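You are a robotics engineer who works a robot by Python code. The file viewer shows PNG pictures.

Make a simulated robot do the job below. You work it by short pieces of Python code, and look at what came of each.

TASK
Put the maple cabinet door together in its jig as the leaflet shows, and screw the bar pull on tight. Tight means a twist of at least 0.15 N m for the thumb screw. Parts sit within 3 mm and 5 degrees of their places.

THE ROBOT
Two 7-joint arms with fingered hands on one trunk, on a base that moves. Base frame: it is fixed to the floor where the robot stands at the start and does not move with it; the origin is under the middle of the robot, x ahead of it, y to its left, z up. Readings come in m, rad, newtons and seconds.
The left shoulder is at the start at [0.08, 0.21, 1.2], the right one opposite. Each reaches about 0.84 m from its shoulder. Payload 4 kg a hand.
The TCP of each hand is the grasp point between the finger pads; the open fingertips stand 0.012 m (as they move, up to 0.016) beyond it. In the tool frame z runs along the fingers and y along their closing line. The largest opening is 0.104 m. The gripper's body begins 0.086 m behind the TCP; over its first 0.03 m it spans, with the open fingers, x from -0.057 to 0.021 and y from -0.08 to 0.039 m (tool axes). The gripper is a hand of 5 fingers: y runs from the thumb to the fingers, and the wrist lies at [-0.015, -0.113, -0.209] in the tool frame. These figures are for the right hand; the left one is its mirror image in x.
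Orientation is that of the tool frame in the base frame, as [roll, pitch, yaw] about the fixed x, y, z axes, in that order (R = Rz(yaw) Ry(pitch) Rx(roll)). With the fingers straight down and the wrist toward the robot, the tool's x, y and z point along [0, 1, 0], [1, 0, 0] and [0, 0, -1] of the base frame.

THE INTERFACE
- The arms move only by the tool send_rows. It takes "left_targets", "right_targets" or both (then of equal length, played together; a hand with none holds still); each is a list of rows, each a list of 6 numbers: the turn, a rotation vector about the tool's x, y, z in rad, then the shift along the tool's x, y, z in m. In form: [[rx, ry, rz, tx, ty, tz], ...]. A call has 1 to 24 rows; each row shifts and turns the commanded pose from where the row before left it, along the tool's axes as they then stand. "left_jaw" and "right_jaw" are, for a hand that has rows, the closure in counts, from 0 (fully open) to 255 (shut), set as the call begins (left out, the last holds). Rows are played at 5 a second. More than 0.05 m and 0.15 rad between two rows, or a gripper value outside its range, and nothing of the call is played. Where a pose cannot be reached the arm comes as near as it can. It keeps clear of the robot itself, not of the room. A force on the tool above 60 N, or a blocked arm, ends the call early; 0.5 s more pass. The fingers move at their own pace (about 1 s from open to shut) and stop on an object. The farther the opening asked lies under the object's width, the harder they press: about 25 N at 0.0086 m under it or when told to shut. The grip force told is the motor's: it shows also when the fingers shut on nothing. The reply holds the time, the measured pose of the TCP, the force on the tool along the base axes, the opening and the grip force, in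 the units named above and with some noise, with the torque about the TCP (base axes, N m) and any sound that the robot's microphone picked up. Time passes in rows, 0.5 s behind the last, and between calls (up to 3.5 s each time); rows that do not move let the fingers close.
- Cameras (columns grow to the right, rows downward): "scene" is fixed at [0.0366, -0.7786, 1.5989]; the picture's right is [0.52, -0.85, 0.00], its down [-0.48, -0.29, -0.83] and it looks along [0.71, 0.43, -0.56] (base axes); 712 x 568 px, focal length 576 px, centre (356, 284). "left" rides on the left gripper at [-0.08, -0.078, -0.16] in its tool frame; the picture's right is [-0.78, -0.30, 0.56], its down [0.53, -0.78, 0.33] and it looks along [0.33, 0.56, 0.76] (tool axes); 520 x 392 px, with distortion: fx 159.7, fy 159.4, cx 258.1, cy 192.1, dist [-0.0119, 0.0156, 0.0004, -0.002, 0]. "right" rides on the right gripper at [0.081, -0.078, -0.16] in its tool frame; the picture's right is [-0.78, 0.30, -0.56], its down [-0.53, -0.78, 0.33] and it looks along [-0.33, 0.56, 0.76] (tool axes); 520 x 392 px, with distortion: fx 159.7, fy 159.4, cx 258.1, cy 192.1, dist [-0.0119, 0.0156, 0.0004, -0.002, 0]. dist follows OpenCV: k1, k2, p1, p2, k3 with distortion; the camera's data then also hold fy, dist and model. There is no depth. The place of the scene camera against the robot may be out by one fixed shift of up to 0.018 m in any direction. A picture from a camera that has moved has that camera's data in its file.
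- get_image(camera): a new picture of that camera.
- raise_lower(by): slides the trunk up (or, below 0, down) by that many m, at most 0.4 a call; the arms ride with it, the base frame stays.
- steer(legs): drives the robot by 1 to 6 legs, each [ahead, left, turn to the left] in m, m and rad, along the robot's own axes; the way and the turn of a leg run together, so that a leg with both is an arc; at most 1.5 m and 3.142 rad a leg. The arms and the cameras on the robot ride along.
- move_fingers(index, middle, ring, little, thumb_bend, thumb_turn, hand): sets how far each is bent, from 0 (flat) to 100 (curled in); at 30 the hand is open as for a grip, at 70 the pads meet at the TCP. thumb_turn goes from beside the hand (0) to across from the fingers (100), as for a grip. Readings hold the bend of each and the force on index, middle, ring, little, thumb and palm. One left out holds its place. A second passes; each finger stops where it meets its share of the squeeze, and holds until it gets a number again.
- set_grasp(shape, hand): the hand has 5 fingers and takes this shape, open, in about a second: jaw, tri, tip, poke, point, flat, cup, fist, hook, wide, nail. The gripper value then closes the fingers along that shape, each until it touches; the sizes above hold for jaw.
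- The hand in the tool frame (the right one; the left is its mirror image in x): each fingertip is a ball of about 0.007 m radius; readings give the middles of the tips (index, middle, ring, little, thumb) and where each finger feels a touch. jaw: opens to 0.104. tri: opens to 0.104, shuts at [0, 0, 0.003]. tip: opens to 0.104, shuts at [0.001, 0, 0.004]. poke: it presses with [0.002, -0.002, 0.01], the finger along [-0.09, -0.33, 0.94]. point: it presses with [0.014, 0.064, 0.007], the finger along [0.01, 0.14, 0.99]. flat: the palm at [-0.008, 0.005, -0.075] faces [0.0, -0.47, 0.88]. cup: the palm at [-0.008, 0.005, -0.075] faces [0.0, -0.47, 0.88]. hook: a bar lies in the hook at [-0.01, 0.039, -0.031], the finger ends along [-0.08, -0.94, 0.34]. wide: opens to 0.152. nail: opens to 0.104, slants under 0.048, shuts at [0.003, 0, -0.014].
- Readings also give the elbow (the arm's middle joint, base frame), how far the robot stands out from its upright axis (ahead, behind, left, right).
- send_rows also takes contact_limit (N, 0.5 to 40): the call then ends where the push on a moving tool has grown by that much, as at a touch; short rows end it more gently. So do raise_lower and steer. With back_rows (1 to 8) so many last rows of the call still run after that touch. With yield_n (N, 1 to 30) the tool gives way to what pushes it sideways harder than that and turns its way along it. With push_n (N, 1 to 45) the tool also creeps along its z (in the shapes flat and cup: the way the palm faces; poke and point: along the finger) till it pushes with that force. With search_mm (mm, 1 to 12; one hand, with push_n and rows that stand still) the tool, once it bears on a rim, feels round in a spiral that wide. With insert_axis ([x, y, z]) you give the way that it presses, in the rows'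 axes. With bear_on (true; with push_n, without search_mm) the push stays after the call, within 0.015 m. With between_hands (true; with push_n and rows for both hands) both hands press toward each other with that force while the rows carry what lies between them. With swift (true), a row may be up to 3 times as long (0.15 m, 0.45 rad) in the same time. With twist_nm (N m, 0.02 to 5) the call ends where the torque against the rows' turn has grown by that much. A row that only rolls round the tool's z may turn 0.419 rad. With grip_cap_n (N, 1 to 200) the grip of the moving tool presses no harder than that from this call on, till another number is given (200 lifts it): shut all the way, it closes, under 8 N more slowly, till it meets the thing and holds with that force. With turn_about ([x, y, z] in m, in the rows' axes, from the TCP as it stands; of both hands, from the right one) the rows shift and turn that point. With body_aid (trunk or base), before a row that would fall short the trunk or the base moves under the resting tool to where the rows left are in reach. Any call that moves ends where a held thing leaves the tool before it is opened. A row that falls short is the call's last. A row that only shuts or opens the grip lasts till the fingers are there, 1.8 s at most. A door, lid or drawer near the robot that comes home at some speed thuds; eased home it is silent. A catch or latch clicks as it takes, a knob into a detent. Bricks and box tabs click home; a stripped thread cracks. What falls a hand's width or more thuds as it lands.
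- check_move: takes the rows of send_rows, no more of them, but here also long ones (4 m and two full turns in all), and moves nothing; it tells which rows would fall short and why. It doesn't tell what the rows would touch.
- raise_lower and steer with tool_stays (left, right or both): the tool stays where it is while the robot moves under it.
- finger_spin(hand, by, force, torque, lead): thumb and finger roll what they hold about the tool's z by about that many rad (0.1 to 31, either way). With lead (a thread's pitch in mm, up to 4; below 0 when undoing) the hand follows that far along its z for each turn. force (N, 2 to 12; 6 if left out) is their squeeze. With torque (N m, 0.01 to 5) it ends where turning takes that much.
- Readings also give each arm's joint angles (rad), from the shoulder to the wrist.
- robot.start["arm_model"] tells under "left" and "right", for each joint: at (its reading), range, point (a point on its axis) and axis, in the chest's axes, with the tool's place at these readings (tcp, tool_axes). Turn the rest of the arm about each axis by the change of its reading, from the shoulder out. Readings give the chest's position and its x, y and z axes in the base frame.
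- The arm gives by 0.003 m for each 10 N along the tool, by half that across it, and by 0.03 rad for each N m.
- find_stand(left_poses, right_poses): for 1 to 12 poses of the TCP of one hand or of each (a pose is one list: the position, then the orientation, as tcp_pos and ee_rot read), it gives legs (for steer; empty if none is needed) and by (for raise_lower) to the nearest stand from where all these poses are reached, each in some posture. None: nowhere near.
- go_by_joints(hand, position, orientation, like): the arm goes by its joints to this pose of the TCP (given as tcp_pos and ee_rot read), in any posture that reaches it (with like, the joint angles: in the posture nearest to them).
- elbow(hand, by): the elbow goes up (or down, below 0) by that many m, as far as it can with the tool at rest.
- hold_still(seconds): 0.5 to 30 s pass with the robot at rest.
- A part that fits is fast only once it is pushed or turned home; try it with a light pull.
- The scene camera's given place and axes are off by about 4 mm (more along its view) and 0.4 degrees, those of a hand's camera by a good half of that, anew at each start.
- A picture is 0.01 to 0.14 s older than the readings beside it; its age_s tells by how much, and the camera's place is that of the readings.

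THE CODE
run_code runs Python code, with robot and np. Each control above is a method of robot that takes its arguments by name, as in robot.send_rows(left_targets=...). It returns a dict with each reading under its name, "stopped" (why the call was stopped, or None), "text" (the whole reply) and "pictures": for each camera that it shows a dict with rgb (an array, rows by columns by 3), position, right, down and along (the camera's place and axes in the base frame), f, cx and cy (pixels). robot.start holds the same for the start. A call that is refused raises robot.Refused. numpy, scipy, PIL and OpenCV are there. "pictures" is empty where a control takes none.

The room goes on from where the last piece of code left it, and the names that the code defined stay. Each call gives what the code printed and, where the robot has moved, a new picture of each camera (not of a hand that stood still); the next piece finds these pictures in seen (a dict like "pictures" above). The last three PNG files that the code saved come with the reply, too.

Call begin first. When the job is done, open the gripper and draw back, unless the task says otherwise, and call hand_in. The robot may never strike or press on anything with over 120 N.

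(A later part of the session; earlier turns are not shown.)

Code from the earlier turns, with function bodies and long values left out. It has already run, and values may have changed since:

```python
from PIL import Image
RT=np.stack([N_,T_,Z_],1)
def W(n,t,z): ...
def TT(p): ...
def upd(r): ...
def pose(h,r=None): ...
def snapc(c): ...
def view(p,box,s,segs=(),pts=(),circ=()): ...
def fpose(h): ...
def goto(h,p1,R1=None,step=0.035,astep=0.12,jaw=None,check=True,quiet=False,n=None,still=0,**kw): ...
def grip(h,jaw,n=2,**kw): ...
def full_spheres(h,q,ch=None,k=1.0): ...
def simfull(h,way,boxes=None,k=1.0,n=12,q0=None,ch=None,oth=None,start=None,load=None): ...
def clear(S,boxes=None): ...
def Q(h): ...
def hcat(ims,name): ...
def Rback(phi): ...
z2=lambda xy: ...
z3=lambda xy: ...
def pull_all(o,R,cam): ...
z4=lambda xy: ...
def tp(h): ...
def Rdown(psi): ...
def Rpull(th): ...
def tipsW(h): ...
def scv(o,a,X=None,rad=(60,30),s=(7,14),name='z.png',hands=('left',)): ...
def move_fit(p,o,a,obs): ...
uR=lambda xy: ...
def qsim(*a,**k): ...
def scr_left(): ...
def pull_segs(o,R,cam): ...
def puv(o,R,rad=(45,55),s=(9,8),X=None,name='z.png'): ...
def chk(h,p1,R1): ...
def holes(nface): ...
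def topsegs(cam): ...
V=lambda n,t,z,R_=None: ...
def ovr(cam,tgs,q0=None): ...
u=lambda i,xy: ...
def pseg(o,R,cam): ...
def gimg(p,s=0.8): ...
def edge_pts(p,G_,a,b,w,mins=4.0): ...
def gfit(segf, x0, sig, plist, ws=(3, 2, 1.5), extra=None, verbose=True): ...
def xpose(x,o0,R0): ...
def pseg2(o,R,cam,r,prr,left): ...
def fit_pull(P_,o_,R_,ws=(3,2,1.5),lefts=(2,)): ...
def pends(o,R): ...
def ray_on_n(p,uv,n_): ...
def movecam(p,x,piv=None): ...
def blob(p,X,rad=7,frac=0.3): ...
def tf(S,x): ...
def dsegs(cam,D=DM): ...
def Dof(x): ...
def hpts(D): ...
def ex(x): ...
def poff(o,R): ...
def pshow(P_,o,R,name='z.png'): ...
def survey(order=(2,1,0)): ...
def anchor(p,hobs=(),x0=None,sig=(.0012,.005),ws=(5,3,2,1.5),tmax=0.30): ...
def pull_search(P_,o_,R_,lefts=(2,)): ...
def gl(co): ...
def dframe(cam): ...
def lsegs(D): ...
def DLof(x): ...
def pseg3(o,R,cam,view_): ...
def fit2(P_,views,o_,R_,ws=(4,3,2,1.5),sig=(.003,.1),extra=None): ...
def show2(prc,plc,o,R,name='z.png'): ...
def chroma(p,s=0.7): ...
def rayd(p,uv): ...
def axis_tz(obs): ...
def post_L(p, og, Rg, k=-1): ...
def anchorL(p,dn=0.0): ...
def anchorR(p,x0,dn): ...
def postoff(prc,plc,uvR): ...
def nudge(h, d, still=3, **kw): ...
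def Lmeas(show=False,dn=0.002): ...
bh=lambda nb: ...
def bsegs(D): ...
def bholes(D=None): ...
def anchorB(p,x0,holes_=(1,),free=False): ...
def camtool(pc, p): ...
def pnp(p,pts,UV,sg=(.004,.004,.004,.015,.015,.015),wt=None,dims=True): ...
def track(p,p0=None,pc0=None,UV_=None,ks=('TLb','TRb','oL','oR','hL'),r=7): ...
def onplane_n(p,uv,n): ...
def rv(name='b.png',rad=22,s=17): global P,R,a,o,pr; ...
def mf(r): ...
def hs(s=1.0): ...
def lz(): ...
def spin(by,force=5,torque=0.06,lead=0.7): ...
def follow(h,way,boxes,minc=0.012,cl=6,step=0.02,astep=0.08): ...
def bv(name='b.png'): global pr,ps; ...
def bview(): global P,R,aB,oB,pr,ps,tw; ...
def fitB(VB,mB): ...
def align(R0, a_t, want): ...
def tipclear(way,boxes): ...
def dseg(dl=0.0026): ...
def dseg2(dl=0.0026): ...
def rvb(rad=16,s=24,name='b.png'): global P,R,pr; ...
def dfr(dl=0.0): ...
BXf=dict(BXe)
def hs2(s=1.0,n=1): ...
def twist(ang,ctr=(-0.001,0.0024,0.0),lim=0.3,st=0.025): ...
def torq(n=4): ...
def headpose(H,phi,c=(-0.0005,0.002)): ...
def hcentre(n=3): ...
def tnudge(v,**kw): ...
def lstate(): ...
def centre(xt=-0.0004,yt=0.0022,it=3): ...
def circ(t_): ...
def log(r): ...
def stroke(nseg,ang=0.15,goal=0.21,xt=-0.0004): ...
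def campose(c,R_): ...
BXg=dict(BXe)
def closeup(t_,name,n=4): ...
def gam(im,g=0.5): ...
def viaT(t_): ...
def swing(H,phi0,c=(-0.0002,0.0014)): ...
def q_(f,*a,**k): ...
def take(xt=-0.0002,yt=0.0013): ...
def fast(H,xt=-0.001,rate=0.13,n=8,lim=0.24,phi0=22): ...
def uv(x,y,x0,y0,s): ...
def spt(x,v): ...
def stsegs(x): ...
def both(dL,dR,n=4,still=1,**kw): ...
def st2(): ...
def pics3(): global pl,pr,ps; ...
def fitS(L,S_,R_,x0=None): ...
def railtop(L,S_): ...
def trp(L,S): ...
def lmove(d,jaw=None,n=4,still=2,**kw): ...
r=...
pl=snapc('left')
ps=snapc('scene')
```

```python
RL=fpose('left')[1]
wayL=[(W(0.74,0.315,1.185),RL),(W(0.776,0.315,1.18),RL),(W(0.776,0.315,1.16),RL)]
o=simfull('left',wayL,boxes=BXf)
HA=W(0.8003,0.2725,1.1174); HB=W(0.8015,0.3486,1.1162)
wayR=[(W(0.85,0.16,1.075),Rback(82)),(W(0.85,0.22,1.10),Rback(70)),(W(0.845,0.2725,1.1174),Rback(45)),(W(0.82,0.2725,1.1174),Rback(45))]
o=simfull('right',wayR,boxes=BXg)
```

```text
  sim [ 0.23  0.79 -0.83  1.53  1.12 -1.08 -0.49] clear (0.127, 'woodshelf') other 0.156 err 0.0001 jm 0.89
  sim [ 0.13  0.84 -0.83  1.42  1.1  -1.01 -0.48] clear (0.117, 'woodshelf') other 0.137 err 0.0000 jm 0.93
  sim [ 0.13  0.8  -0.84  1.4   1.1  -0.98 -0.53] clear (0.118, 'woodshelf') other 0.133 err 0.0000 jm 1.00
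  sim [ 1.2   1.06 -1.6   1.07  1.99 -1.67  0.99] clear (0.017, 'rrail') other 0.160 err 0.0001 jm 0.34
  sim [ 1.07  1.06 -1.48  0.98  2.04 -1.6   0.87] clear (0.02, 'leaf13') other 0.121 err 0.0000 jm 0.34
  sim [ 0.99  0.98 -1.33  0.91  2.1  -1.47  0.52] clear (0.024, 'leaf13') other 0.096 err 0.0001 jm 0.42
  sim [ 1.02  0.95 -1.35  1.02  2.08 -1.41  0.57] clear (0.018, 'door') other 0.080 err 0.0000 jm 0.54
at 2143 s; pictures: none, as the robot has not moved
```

```python
grip('left',255,5,grip_cap_n=10)
for p_,R_w in wayL[:2]:
    r=goto('left',p_,R_w,step=0.01,contact_limit=3)
r=goto('left',W(0.776,0.313,1.160),RL,step=0.005,contact_limit=2); r=st2()
tips=np.array(r['left_fingertips']); p_,R_w=pose('left')
print([np.round(TT(p_+R_w@tips[i]),4).tolist() for i in (0,1,4)])
pl=snapc('left'); pr=snapc('right'); hcat([view(pl,(180,130,360,290),5,segs=dfr(0)),view(pr,(0,100,200,300),4)],'a.png')
```

```text
left T [0.7087 0.3147 1.1737] z [ 0.408 -0.017 -0.913] y [ 0.912 -0.027  0.408] F [-0.3 -0.3 -0.9] M [-0.02  0.03 -0.02] op 0.0003 gf 9.8 | stop: None
  fingers [0.0, 0.0, 0.1, 0.0, 0.0, 0.0] bend [71.0, 71.0, 100.0, 100.0, 71.0, 100.0] tips [[-7.7, 2.4, 3.8], [9.2, 2.4, 3.4], [25.5, -6.5, -63.7], [36.6, -6.1, -69.8], [0.7, -3.6, 2.0]]
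left T [0.7406 0.3144 1.1854] z [ 0.408 -0.017 -0.913] y [ 0.912 -0.027  0.408] F [ 0.4  0.1 -0.5] M [ 0.01  0.05 -0.02] op 0.0003 gf 10.4 | stop: None
left T [0.7773 0.3149 1.1807] z [ 0.408 -0.017 -0.913] y [ 0.912 -0.027  0.408] F [-0.3  0.   0. ] M [0.   0.   0.02] op 0.0003 gf 9.9 | stop: None
left T [0.7737 0.3132 1.1595] z [ 0.408 -0.017 -0.913] y [ 0.912 -0.027  0.408] F [ 0.3  0.2 -0.3] M [ 0.01 -0.02  0.03] op 0.0003 gf 10.4 | stop: None
  FL [-0.38  0.32  0.04] FR [ 0.2   0.15 -0.43] Lff [0.0, 0.0, 0.1, 0.0, 0.0, 0.1] [] Rff [0.0, 0.0, 0.0, 0.0, 0.0, 0.0] []
[[0.7772, 0.3054, 1.1572], [0.7775, 0.3223, 1.1575], [0.7712, 0.314, 1.1564]]
at 2151 s; pictures: scene, left, a.png
```

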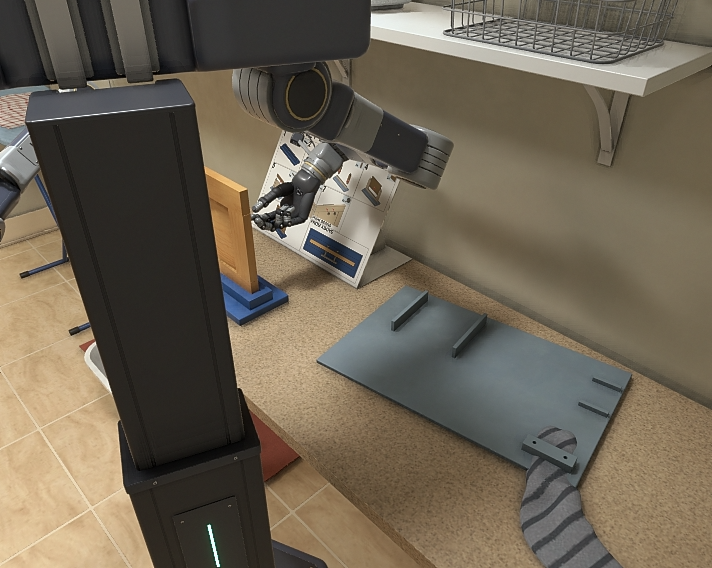

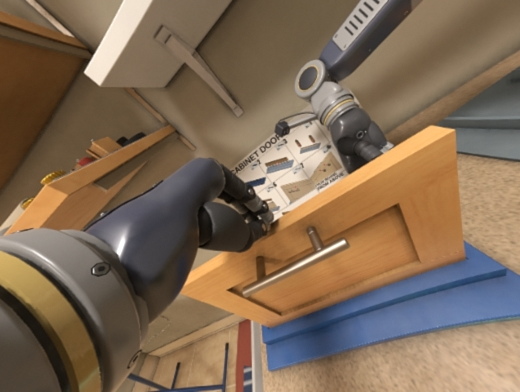

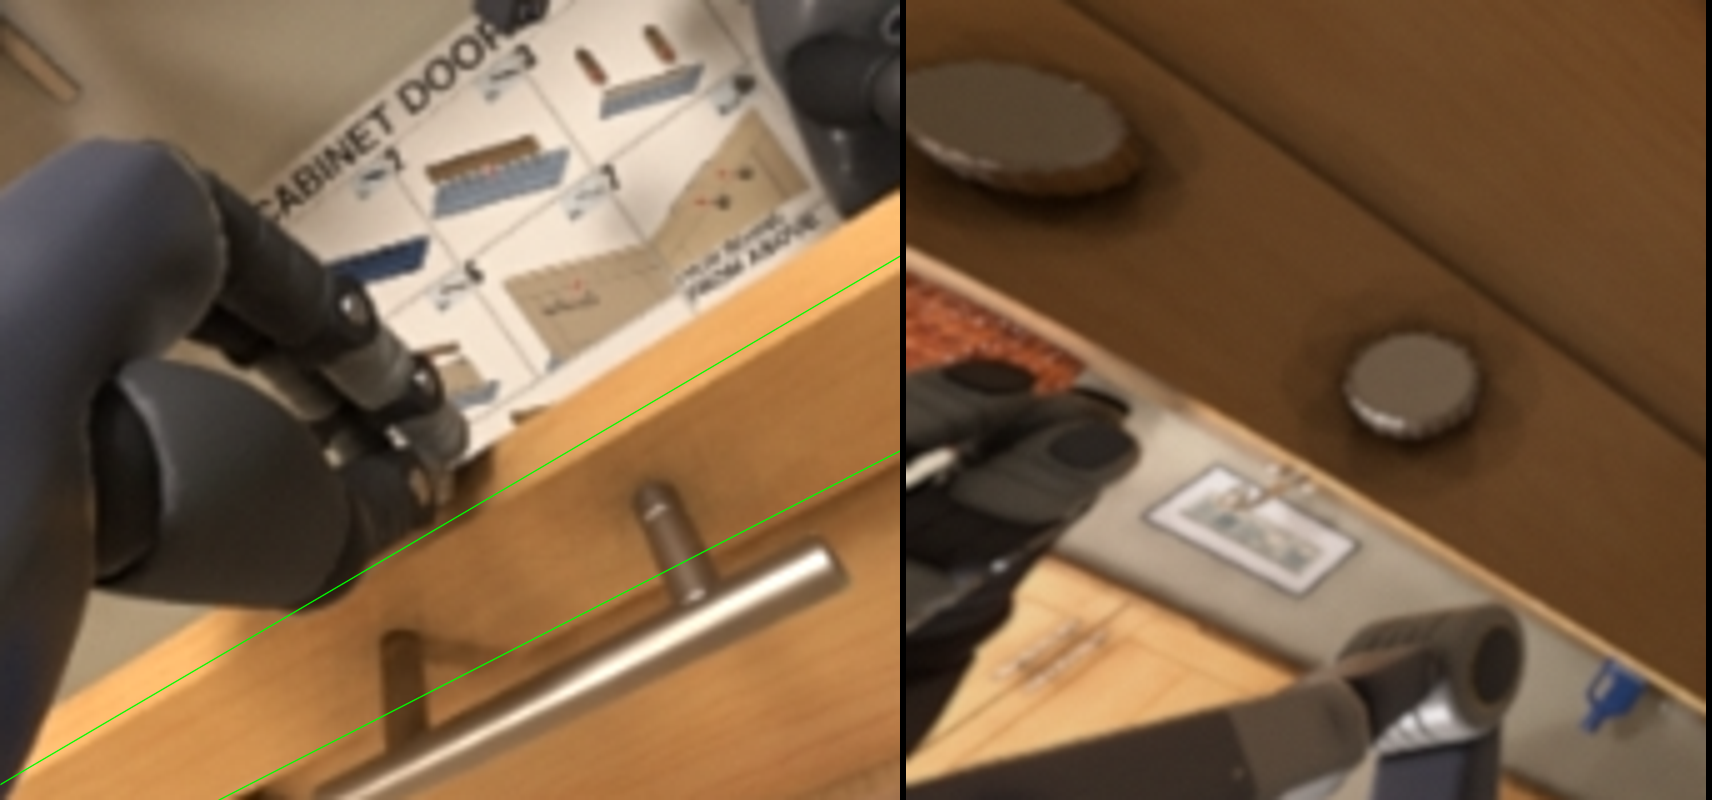

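```python
def avgpose(h,n=5):
    P=[]
    for i in range(n): upd(robot.hold_still(seconds=0.5)); P.append(TT(pose(h)[0]))
    return np.mean(P,0)
p_=avgpose('left'); print(p_)
lmove([0.7755-p_[0],0,-0.003],n=3,still=0)
for i in range(12):
    lmove([0,0,-0.001],n=2,still=0); r=st2(); F=mf(r)['left']
    if F[2]>9 or abs(F[0])>3: break
print(avgpose('left',2), r['left_fingertips'])
pl=snapc('left'); ps=snapc('scene'); hcat([view(pl,(180,130,360,290),5,segs=dfr(0)),view(ps,(190,135,300,335),4,segs=dfr(0))],'a.png')
```

```text
[0.7737 0.3132 1.1597]
  FL [-0.25 -0.04 -0.19] FR [-0.13 -0.42 -0.13] Lff [0.0, 0.0, 0.0, 0.1, 0.0, 0.0] [] Rff [0.1, 0.1, 0.1, 0.0, 0.0, 0.1] []
  FL [0.27 0.15 1.1 ] FR [ 0.19 -0.08  0.06] Lff [0.0, 0.0, 0.1, 0.0, 0.0, 0.1] [] Rff [0.1, 0.0, 0.0, 0.0, 0.0, 0.1] []
  FL [-0.14  0.76  3.08] FR [-0.09 -0.11  0.32] Lff [0.1, 0.0, 0.1, 0.1, 0.0, 0.0] [] Rff [0.1, 0.0, 0.0, 0.0, 0.0, 0.0] []
  FL [-0.47  0.41  4.48] FR [ 0.1  -0.06 -0.11] Lff [0.1, 0.0, 0.0, 0.0, 0.0, 0.1] [] Rff [0.1, 0.1, 0.0, 0.0, 0.1, 0.0] []
  FL [-0.27 -0.24  5.13] FR [ 0.08 -0.08 -0.02] Lff [0.0, 0.0, 0.0, 0.0, 0.0, 0.0] [] Rff [0.1, 0.0, 0.0, 0.0, 0.1, 0.1] []
  FL [-0.49  0.47  6.28] FR [-0.04  0.1   0.04] Lff [0.1, 0.0, 0.0, 0.0, 16.3, 0.0] [[-1, -3, 6]] Rff [0.0, 0.0, 0.1, 0.1, 0.1, 0.0] []
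  FL [-0.15  1.3   7.36] FR [ 0.   -0.25 -0.02] Lff [0.0, 0.0, 0.0, 0.1, 17.3, 0.0] [[0, -2, 6]] Rff [0.0, 0.1, 0.0, 0.0, 0.1, 0.0] []
  FL [-0.48  0.66  7.62] FR [ 0.19 -0.19  0.18] Lff [0.1, 0.1, 0.0, 0.1, 17.4, 0.0] [[-2, -2, 6]] Rff [0.0, 0.1, 0.0, 0.0, 0.0, 0.0] []
  FL [-0.87  0.72  8.94] FR [ 0.15  0.01 -0.36] Lff [0.0, 0.0, 0.1, 0.0, 19.3, 0.0] [[-2, -1, 6]] Rff [0.0, 0.1, 0.0, 0.1, 0.0, 0.0] []
  FL [-0.39  0.03 10.75] FR [ 0.46 -0.04  0.32] Lff [0.0, 0.0, 0.1, 0.0, 21.0, 0.0] [[-2, -2, 7]] Rff [0.1, 0.0, 0.0, 0.0, 0.0, 0.1] []
[0.7765 0.3127 1.1518] [[-0.0094, 0.0034, 0.0043], [0.0091, 0.0032, 0.004], [0.025, -0.0051, -0.0655], [0.0373, -0.0045, -0.0693], [0.0005, -0.0014, 0.0012]]
at 2167 s; pictures: scene, left, a.png
```

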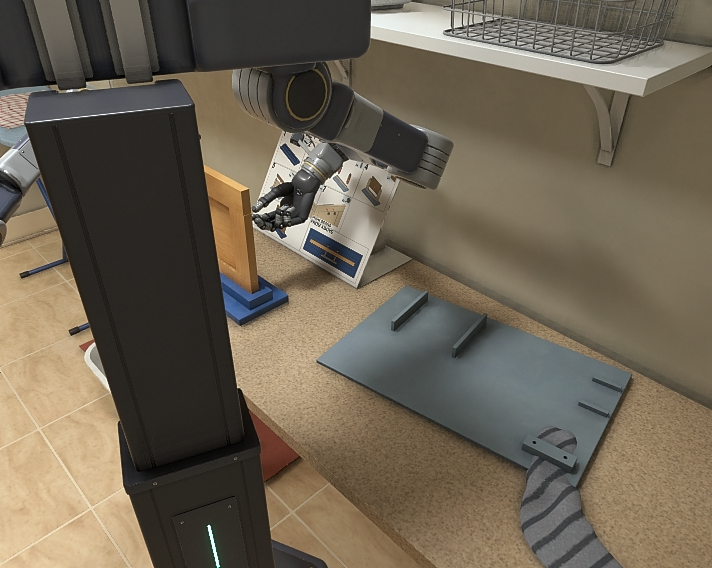

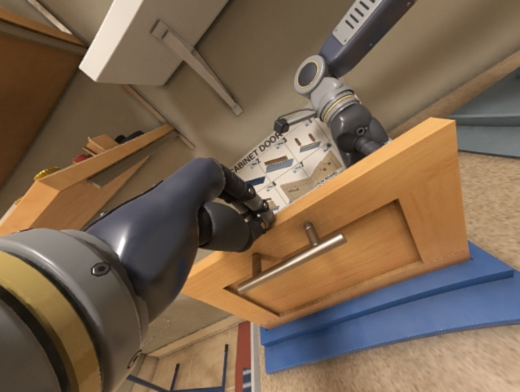

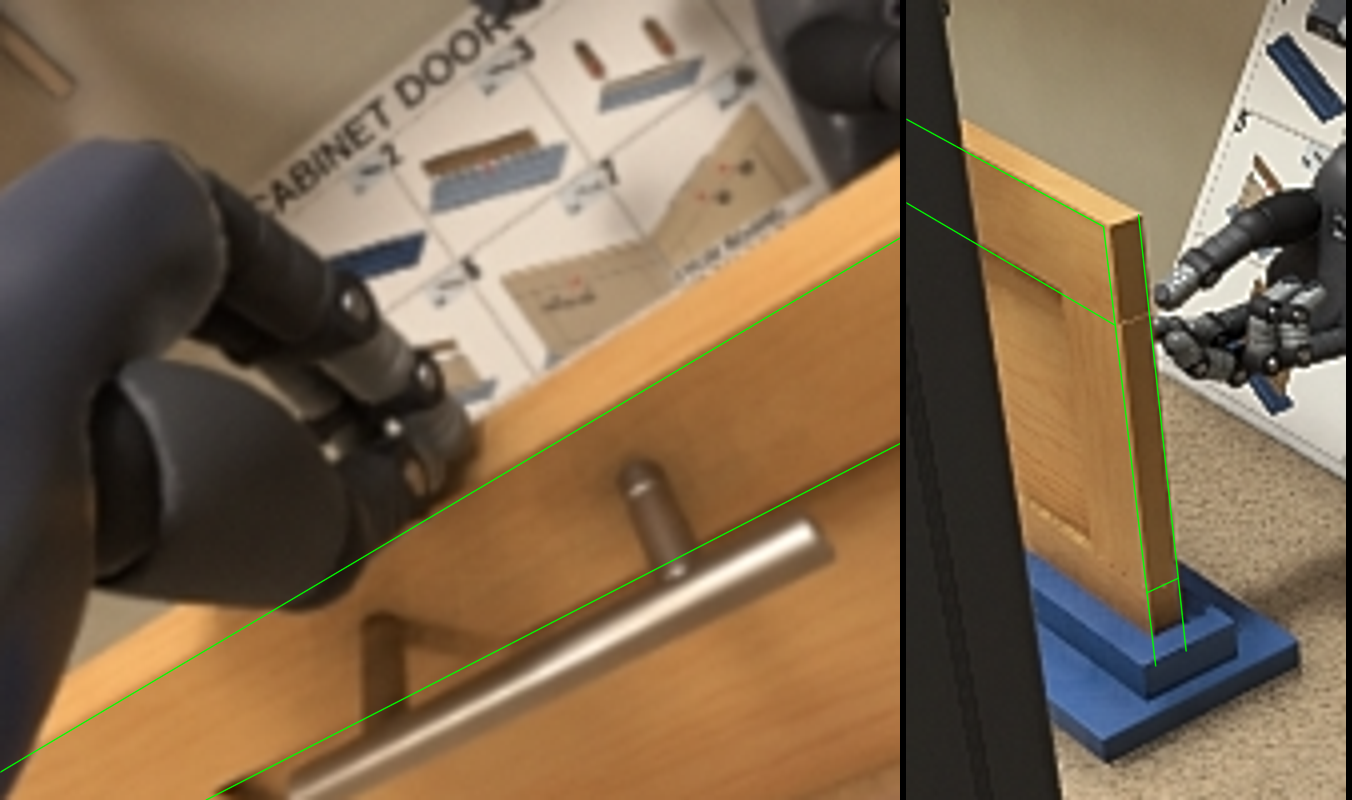

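```python
lmove([-0.0015,0,0],n=3,still=0); st2()
ok=follow('right',wayR[:3],BXg,0.010,4,0.008,0.08)
r=st2()
pr=snapc('right'); Image.fromarray(view(pr,(100,100,400,340),4)).save('a.png')
```

```text
FL [-0.32  0.62  9.78] FR [-0.23 -0.02 -0.16] Lff [0.1, 0.0, 0.1, 0.0, 19.9, 0.1] [[-2, -1, 6]] Rff [0.0, 0.1, 0.0, 0.0, 0.0, 0.0] []
right T [0.8495 0.1594 1.0748] z [-1.    -0.005  0.002] y [-0.003  0.141 -0.99 ] F [ 0.4 -0.6  0.3] M [-0.02  0.    0.02] op 0.0096 gf 0.2 | stop: None
    q [ 1.2   1.06 -1.61  1.08  2.   -1.66  0.99] clear (0.022, 'leaf13') Lff  Lp [0.7747 0.3127 1.1511] ch 1.401
right T [0.8505 0.2206 1.0991] z [-1.     0.006 -0.004] y [ 0.006  0.34  -0.94 ] F [-0.2 -0.4  0. ] M [ 0.01 -0.01 -0.04] op 0.0096 gf 0.0 | stop: None
    q [ 1.07  1.06 -1.48  1.    2.03 -1.59  0.89] clear (0.034, 'leaf13') Lff  Lp [0.7748 0.3127 1.151 ] ch 1.401
right T [0.8449 0.2734 1.1176] z [-1.    -0.007 -0.004] y [-0.002  0.705 -0.709] F [ 1.3 -0.1 -0.8] M [-0.02  0.   -0.02] op 0.0096 gf 0.0 | stop: None
    q [ 0.99  0.98 -1.32  0.92  2.09 -1.47  0.52] clear (0.028, 'leaf13') Lff  Lp [0.7747 0.3127 1.151 ] ch 1.402
  FL [-0.9   0.72  9.32] FR [ 0.23 -0.12 -0.14] Lff [0.0, 0.0, 0.0, 0.0, 19.6, 0.1] [[-1, -1, 6]] Rff [0.0, 0.1, 0.0, 0.1, 0.0, 0.1] []
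at 2177 s; pictures: scene, right, a.png
```

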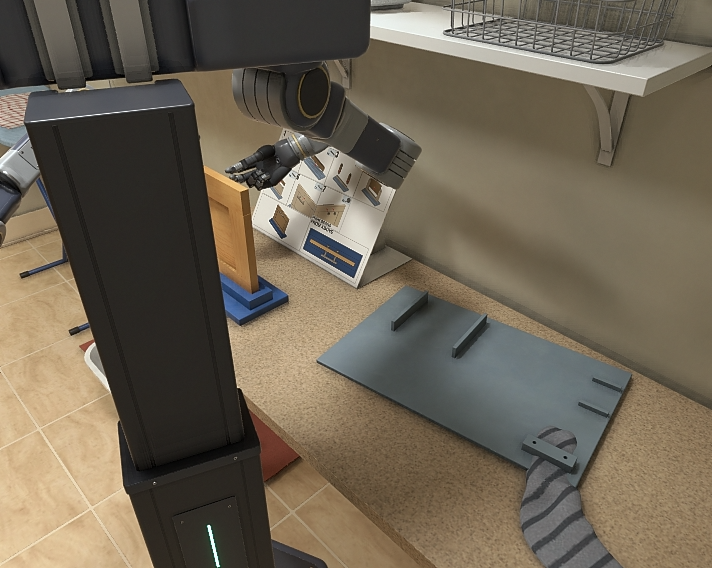

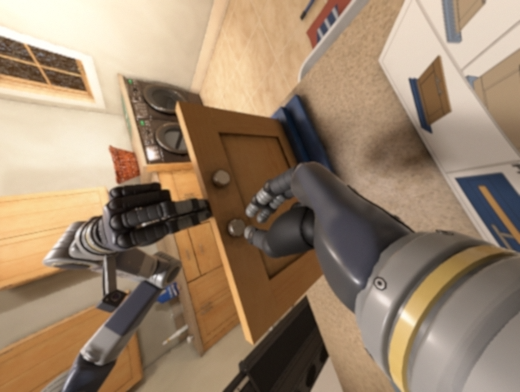

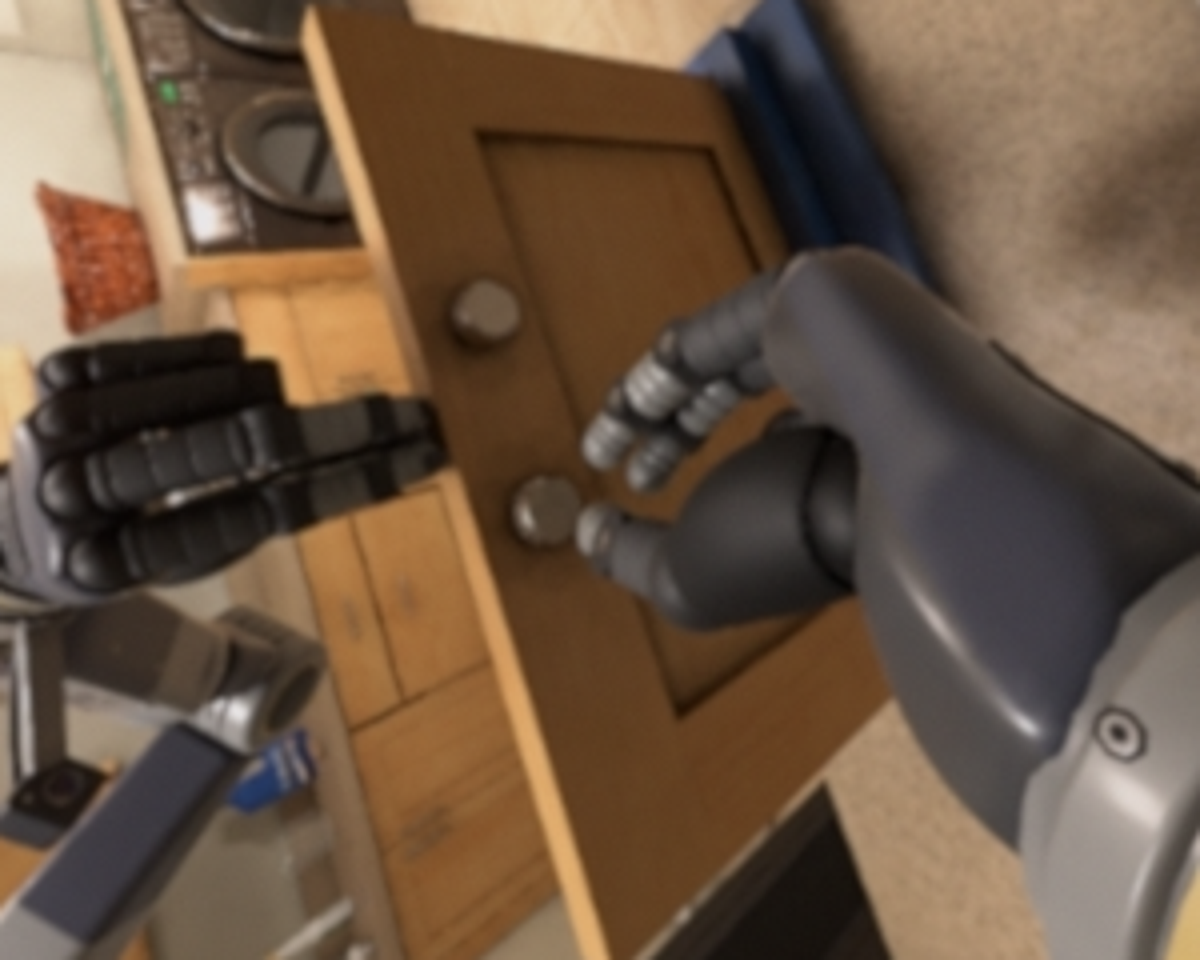

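```python
r=upd(robot.set_grasp(shape='tip',hand='right'))
grip('right',170,5,grip_cap_n=200)
p_,R_w=headpose(W(0.815,0.2725,1.1174),45,(0.001,0.0))
r=goto('right',p_,R_w,step=0.005,contact_limit=2); r=st2()
print(avgpose('right',3))
pr=snapc('right'); Image.fromarray(view(pr,(190,170,310,280),10)).save('a.png')
```

```text
right T [0.8448 0.2716 1.1169] z [-1.    -0.004 -0.004] y [ 0.     0.705 -0.709] F [ 0.5  0.6 -1. ] M [-0.03 -0.01  0.03] op 0.0379 gf 0.1 | stop: None
  > left_mean force (n t z) [-0.51  0.55  9.55]
  fingers [0.0, 0.0, 0.0, 0.1, 0.1, 0.1] bend [57.0, 93.0, 95.0, 96.0, 56.0, 100.0] tips [[0.0, 23.5, 2.7], [-9.7, -4.3, -47.8], [-25.2, -7.0, -56.1], [-37.2, -7.6, -61.9], [-0.4, -24.6, 2.7]]
right T [0.8149 0.2716 1.1156] z [-1.     0.005  0.004] y [ 0.     0.708 -0.706] F [-0.7  0.1 -0.9] M [-0.    0.01 -0.02] op 0.0379 gf 0.1 | stop: None
  FL [-0.46  0.84  9.73] FR [-0.25 -0.04  0.04] Lff [0.1, 0.1, 0.0, 0.0, 19.4, 0.1] [[0, -1, 6]] Rff [0.1, 0.0, 0.0, 0.1, 0.2, 0.0] []
[0.8148 0.2716 1.1157]
at 2186 s; pictures: scene, right, a.png
```

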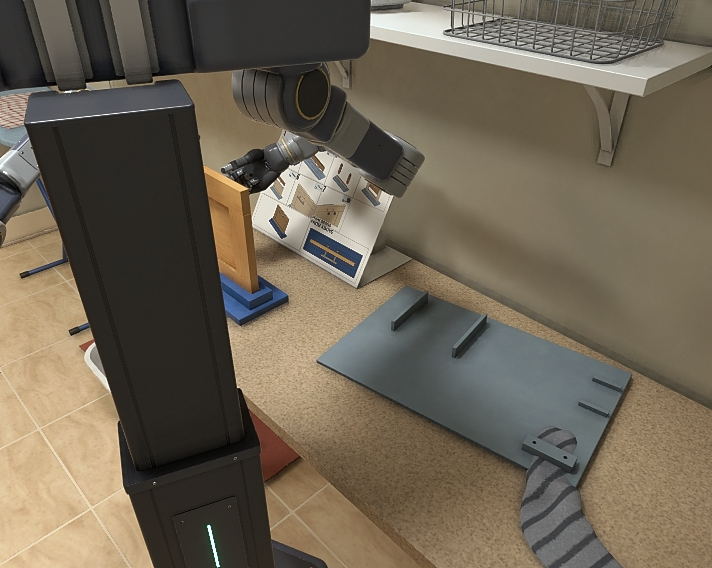

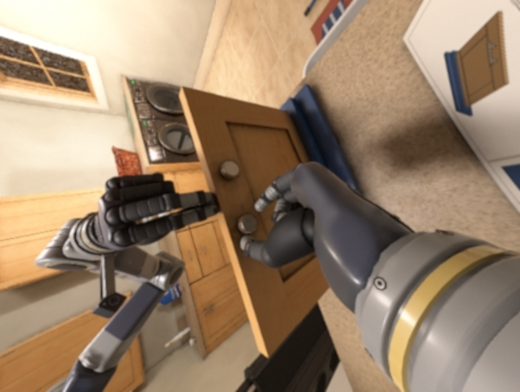

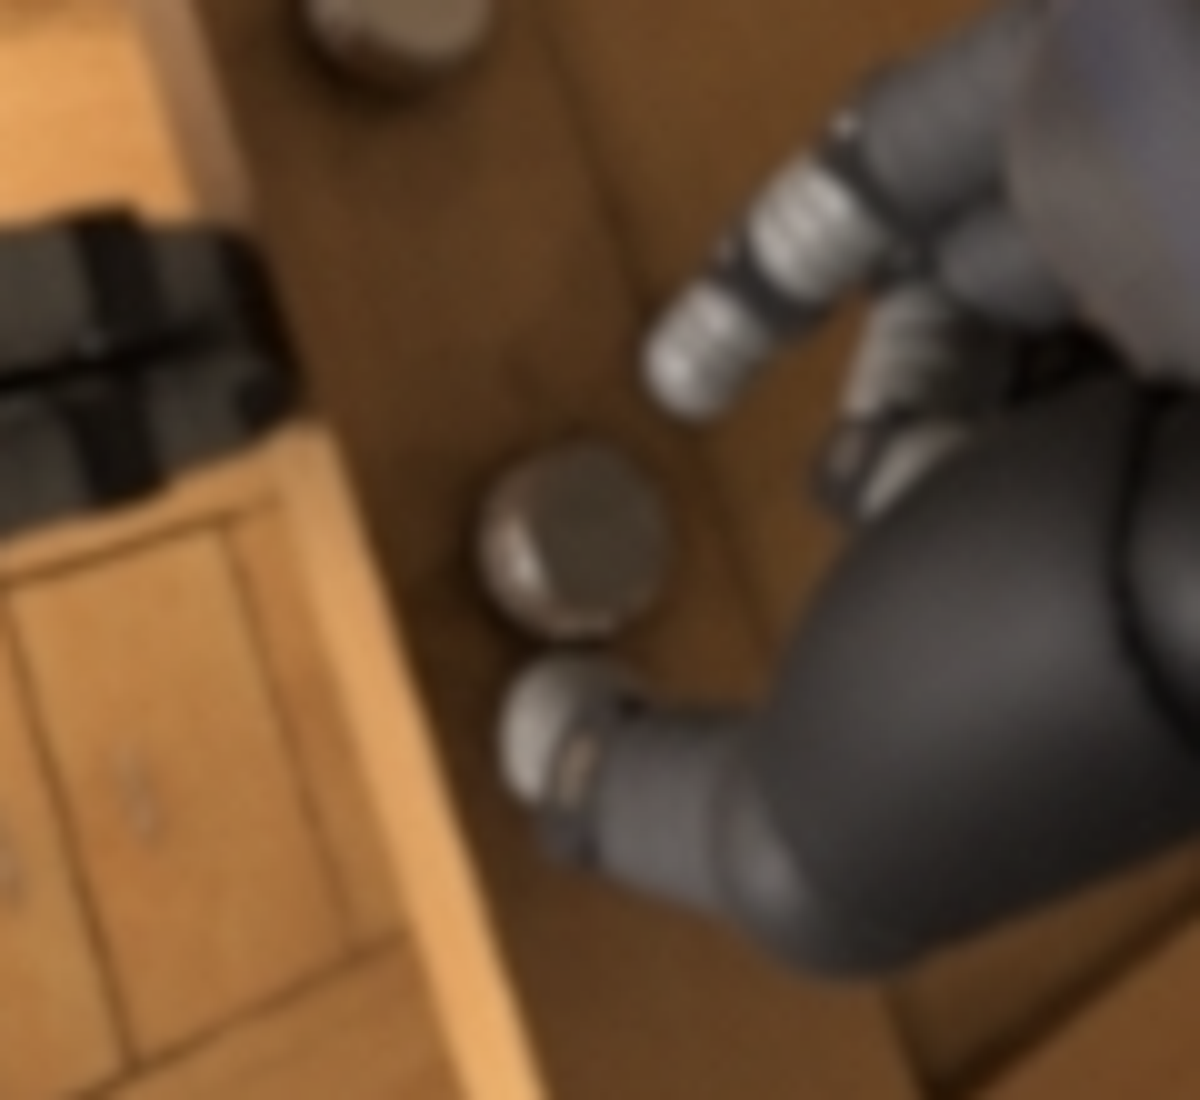

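```python
both([0,0,0],[-0.012,0.0002,0.001],n=6,still=0)
for i in range(8):
    r=st2(); ff=r['right_finger forces']
    if max(ff[0],ff[4])>0.4: break
    both([0,0,0],[-0.001,0,0],n=2,still=0)
print(avgpose('right',3), r['right_fingertips'])
```

```text
FL [-0.74  0.22  9.41] FR [ 0.03  0.24 -0.1 ] Lff [0.0, 0.0, 0.0, 0.0, 19.3, 0.0] [[-2, -1, 6]] Rff [0.0, 0.0, 0.1, 0.0, 0.0, 0.0] []
  FL [-0.43  0.52  9.5 ] FR [-0.26 -0.4  -0.08] Lff [0.0, 0.0, 0.1, 0.0, 19.3, 0.1] [[-1, -2, 6]] Rff [0.1, 0.1, 0.1, 0.0, 0.0, 0.1] []
  FL [-0.54  0.4   9.75] FR [-0.21 -0.13 -0.07] Lff [0.0, 0.1, 0.0, 0.1, 19.3, 0.0] [[-1, 0, 6]] Rff [0.0, 0.0, 0.0, 0.0, 0.0, 0.0] []
  FL [-0.71  0.84  9.21] FR [ 0.12 -0.21  0.16] Lff [0.1, 0.0, 0.0, 0.0, 19.4, 0.0] [[-1, -1, 6]] Rff [0.1, 0.0, 0.0, 0.1, 0.0, 0.0] []
  FL [-0.45  0.43  9.77] FR [0.17 0.13 0.04] Lff [0.0, 0.0, 0.0, 0.1, 19.4, 0.0] [[0, -1, 6]] Rff [0.0, 0.0, 0.0, 0.0, 0.1, 0.0] []
  FL [-1.5   1.14  9.77] FR [ 1.31 -0.12  0.01] Lff [0.1, 0.0, 0.0, 0.0, 19.8, 0.0] [[-1, 0, 6]] Rff [1.8, 0.0, 0.0, 0.0, 0.1, 0.0] [[3, 28, 12]]
[0.7986 0.272  1.1171] [[-0.0008, 0.0259, 0.004], [-0.0085, -0.0046, -0.048], [-0.0248, -0.0063, -0.0561], [-0.036, -0.0083, -0.0618], [0.0002, -0.0275, 0.0034]]
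at 2195 s; pictures: scene, right
```

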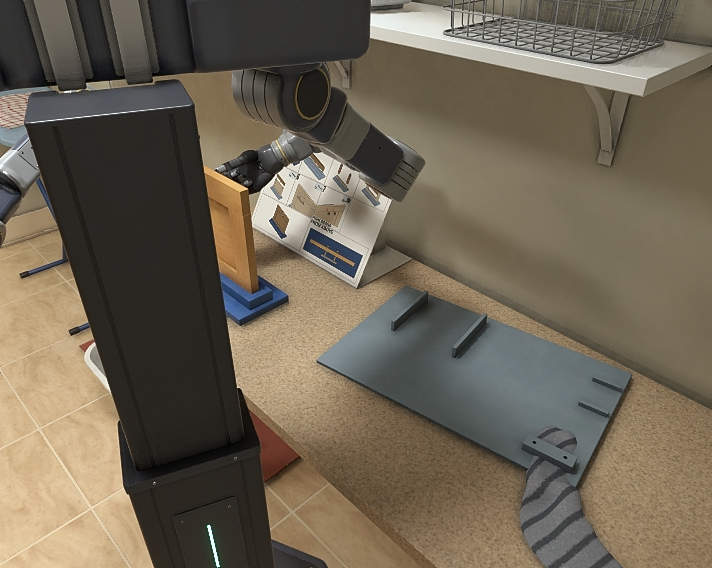

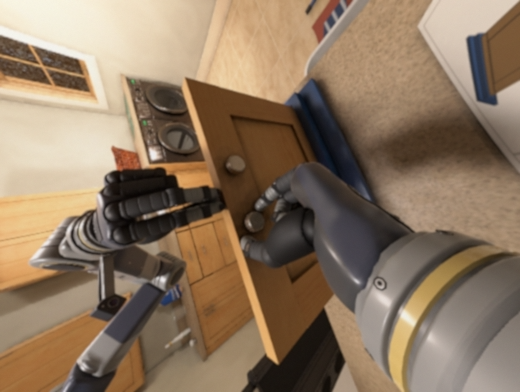

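```python
both([0,0,0],[0.0015,0,0],n=2,still=0)
q_(grip,'right',255,6,grip_cap_n=5)
def pin(n=3):
    T=[];P=[];F=[]
    for i in range(n):
        r=upd(robot.hold_still(seconds=0.5)); t_=r.get('right_touch')
        if t_ and t_[0] is not None and t_[4] is not None: T.append([t_[0],t_[4]])
        P.append([r['right_fingertips'][0],r['right_fingertips'][4]]); F.append(fpose('right')[1].T@np.array(r['right_mean force']))
    print('   touch',np.round(np.mean(T,0)*1000,1).tolist() if T else None,'tips',np.round(np.mean(P,0)*1000,1).tolist(),'Ftool',np.round(np.mean(F,0),1),'ff',r['right_finger forces'][0],r['right_finger forces'][4],'op',r['right_opening'],'FL',mf(r)['left'])
    return (np.mean(T,0) if T else None),np.mean(P,0),np.mean(F,0)
o=pin(4)
pr=snapc('right'); Image.fromarray(view(pr,(210,180,300,270),12)).save('a.png')
```

```text
touch [[-0.1, 13.0, 4.2], [0.1, -8.9, 3.0]] tips [[-0.2, 17.9, 4.7], [0.4, -14.3, 3.1]] Ftool [ 0.  -0.  -0.3] ff 4.1 3.6 op 0.019 FL [-0.8   0.47  9.89]
at 2200 s; pictures: scene, right, a.png
```

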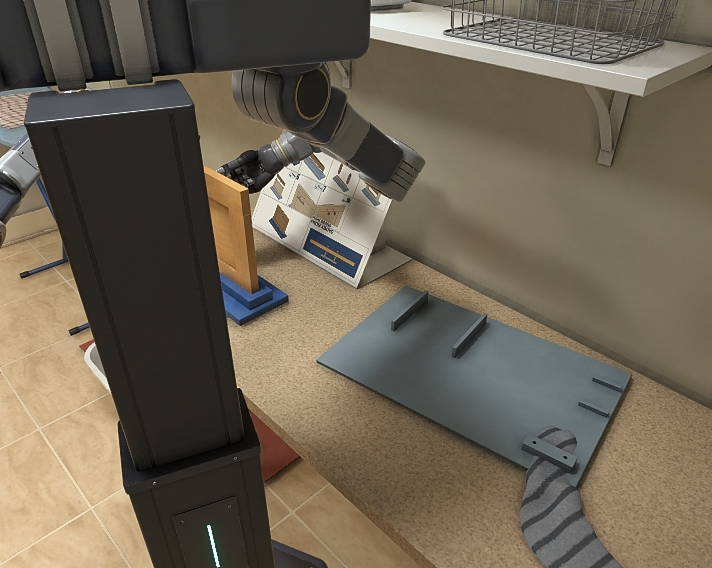

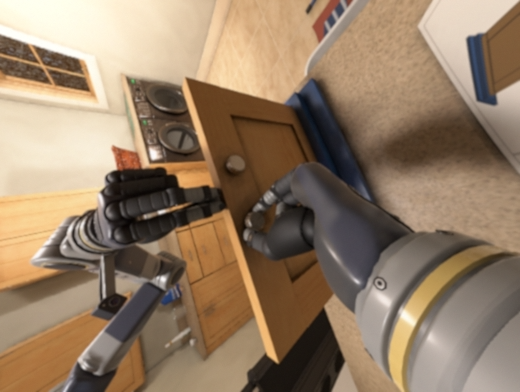

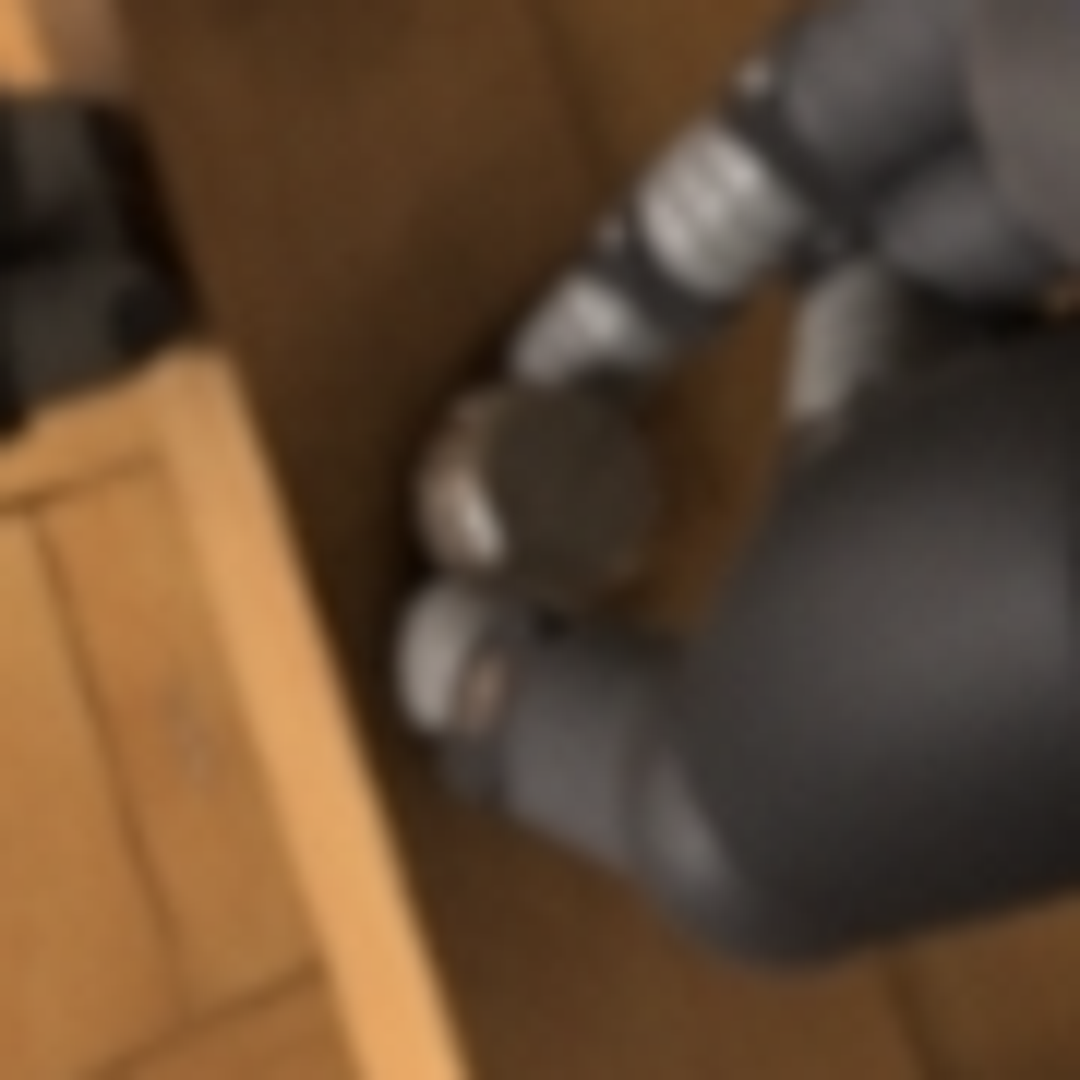

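```python
q_(grip,'right',182,3); q_(tnudge,[0,0.0016,0],still=2)
q_(grip,'right',255,5,grip_cap_n=5); o=pin(2)
q_(grip,'right',184,3,grip_cap_n=200)
r=upd(robot.finger_spin(hand='right',by=0.6,force=10,torque=0.22,lead=0.7)); print(r['text'])
pr=snapc('right'); pl=snapc('left'); hcat([view(pr,(190,160,320,290),6),view(pl,(180,100,480,340),3,segs=dfr(0))],'a.png')
```

```text
touch [[-0.3, 11.2, 4.0], [-0.2, -11.0, 2.9]] tips [[-0.1, 15.9, 3.8], [-0.5, -16.9, 2.2]] Ftool [-0.4 -0.6  0.1] ff 3.6 4.5 op 0.0196 FL [-0.74  0.73  9.15]
time: 2264.2
left_tcp_pos: [0.8295, 0.1032, 1.1513]
left_ee_rot: [2.71, 0.003, 1.281]
left_ft_force: [-0.2, -0.5, 2.4]
left_torque: [0.01, 0.0, 0.01]
left_opening: 0.0003
left_grasp_force: 9.7
left_shape: tri
left_bend: [70.0, 71.0, 100.0, 100.0, 74.0, 100.0]
left_finger forces: [0.0, 0.1, 0.0, 0.0, 0.0, 0.0]
left_fingertips: [[-0.0098, 0.0033, 0.0038], [0.0095, 0.0019, 0.0039], [0.025, -0.0051, -0.0655], [0.0373, -0.0045, -0.0693], [0.0, -0.0015, 0.0012]]
left_joint angles: [0.148, 0.77, -0.845, 1.414, 1.1, -0.96, -0.548]
left_elbow: [0.3751, 0.1292, 1.1777]
right_tcp_pos: [0.8439, 0.0572, 1.1161]
right_ee_rot: [-1.569, -0.755, 1.312]
right_ft_force: [0.3, 0.1, 1.0]
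right_torque: [0.0, -0.03, -0.02]
right_opening: 0.038
right_grasp_force: 0.1
right_shape: tip
right_bend: [55.0, 93.0, 95.0, 96.0, 56.0, 100.0]
right_finger forces: [0.1, 0.0, 0.0, 0.0, 0.0, 0.1]
right_fingertips: [[-0.0006, 0.026, 0.0035], [-0.0097, -0.0042, -0.0472], [-0.0251, -0.0078, -0.0555], [-0.0359, -0.008, -0.0623], [-0.0007, -0.0274, 0.0023]]
right_joint angles: [1.009, 0.84, -1.22, 1.108, 1.899, -1.454, 0.682]
right_elbow: [0.8511, -0.3356, 1.1959]
trunk travel left (down, up): [-0.776, 0.064]
robot x, y, heading: [0.4149, -0.24, 0.94]
stands out: [0.574, 0.27, 0.323, 0.475]
chest position: [0.4207, -0.2367, 1.4011]
chest axes: [[0.5898, 0.8076, -0.0024], [-0.8076, 0.5898, 0.0009], [0.0021, 0.0014, 1.0]]
fingers rolled: 0.454
strokes: 2
stopped: the twist at the wrist rose to the torque asked for
at 2264 s; pictures: scene, right, a.png
```

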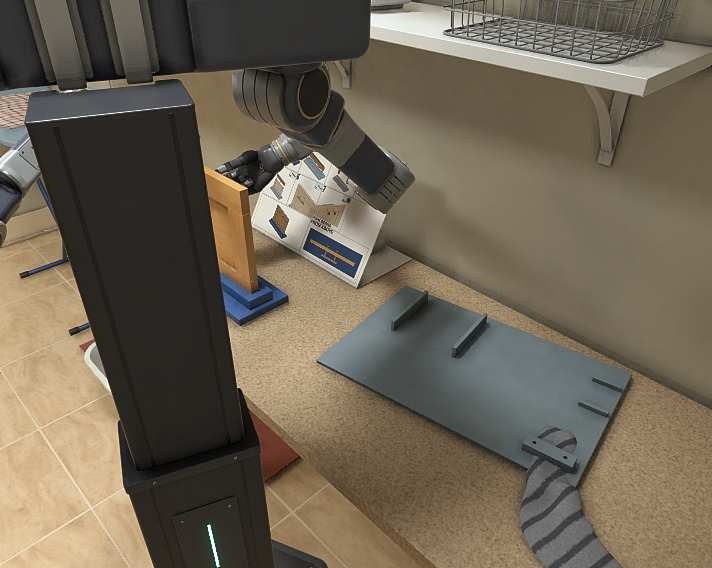

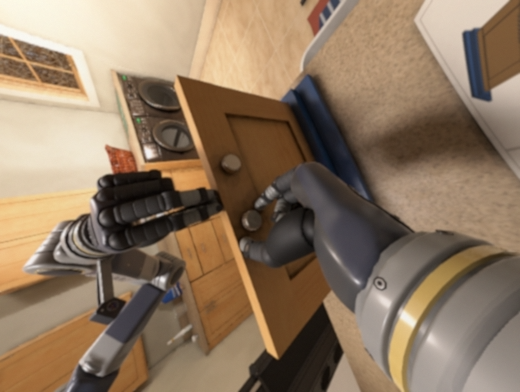

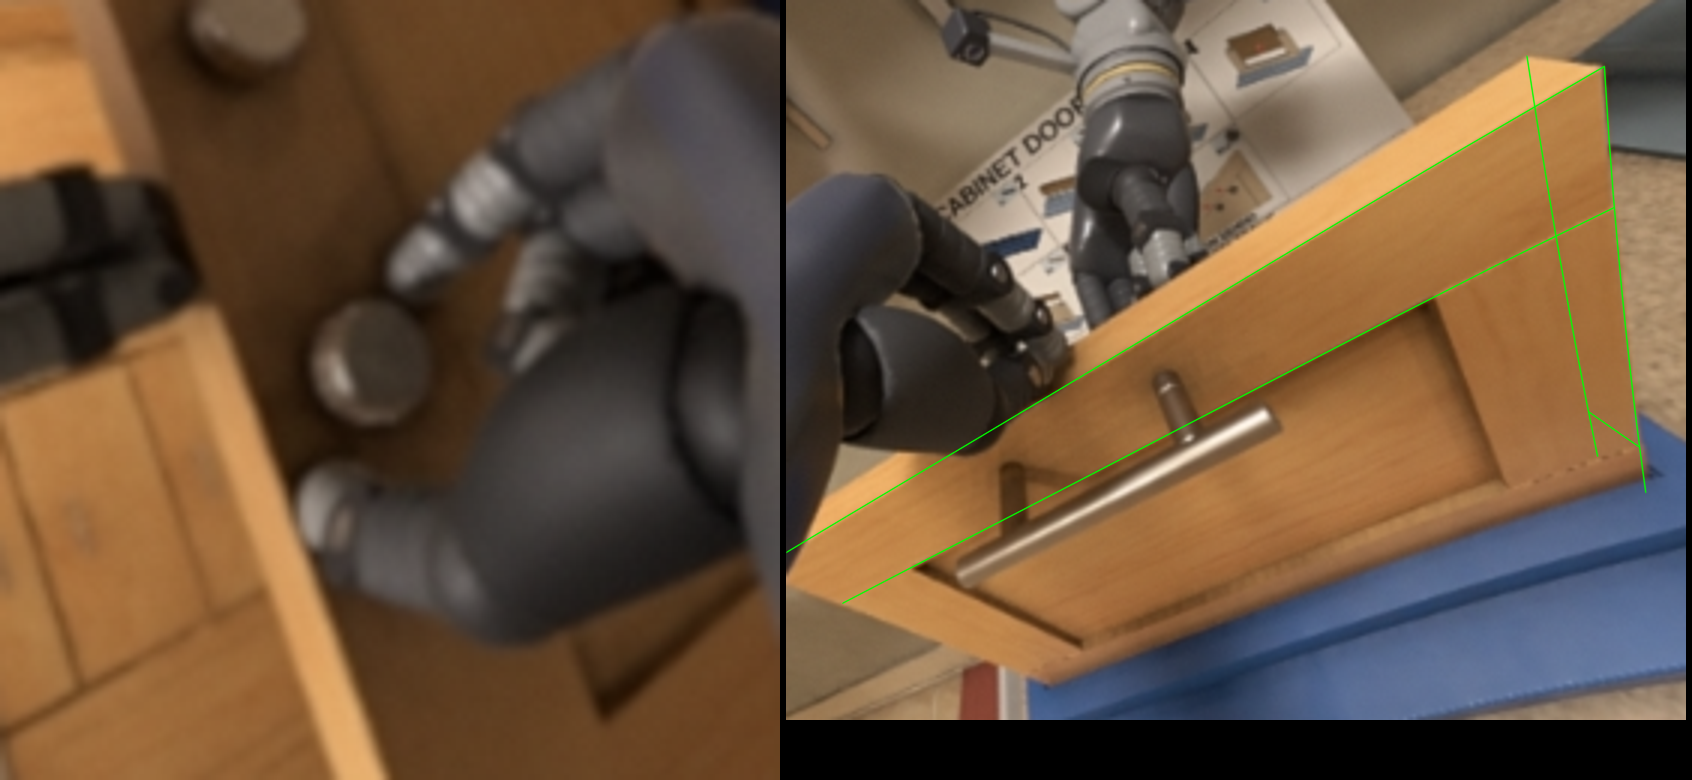

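```python
r=st2()
print('clear now',clear(full_spheres('right',np.array(Q('right'))),BXf), np.round(TT(pose('right')[0]),4))
both([0,0,0],[0.012,0,0],n=4,still=0); r=st2()
pB,RB=headpose(W(0.835,0.3486,1.1170),45,(0.0,0.0))
wayB=[(W(0.835,0.2725,1.117),Rback(45)),(pB,RB),(W(0.8005,0.3486,1.117),Rback(45)),(W(0.8005,0.3486,1.117),Rback(85)),(W(0.8005,0.3486,1.117),Rback(45)),(W(0.8005,0.3486,1.117),Rback(15))]
o=simfull('right',wayB,boxes=BXf)
ps=snapc('scene'); Image.fromarray(view(ps,(190,40,450,340),4)).save('a.png')
```

```text
FL [ 0.05 -0.53  1.93] FR [-0.06  0.06  0.02] Lff [0.0, 0.1, 0.0, 0.0, 0.1, 0.1] [] Rff [0.0, 0.0, 0.0, 0.0, 0.0, 0.0] []
clear now (0.067, 'leaf13') [0.8009 0.2724 1.1161]
  FL [-0.04 -0.59  2.52] FR [-0.16  0.05  0.07] Lff [0.1, 0.1, 0.0, 0.0, 0.1, 0.0] [] Rff [0.1, 0.0, 0.0, 0.0, 0.1, 0.1] []
  sim [ 0.97  0.89 -1.17  0.95  1.94 -1.52  0.57] clear (0.032, 'leaf13') other 0.051 err 0.0001 jm 0.49
  sim [ 0.66  1.03 -1.09  0.58  2.03 -1.5   0.47] clear (0.032, 'leaf13') other -0.005 err 0.0002 jm 0.49
  sim [ 0.7   0.96 -1.12  0.76  1.99 -1.41  0.56] clear (0.034, 'leaf13') other -0.006 err 0.0000 jm 0.52
  sim [ 0.47  1.19 -1.24  0.44  1.98 -1.71  1.08] clear (0.049, 'brL3') other -0.017 err 0.0000 jm 0.29
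  sim [ 0.7   0.97 -1.12  0.76  2.   -1.41  0.56] clear (0.05, 'brL3') other -0.017 err 0.0000 jm 0.33
  sim [ 0.68  0.83 -0.95  0.69  2.13 -1.4  -0.02] clear (0.037, 'leaf11') other -0.003 err 0.0000 jm 0.60
at 2267 s; pictures: scene, right, a.png
```

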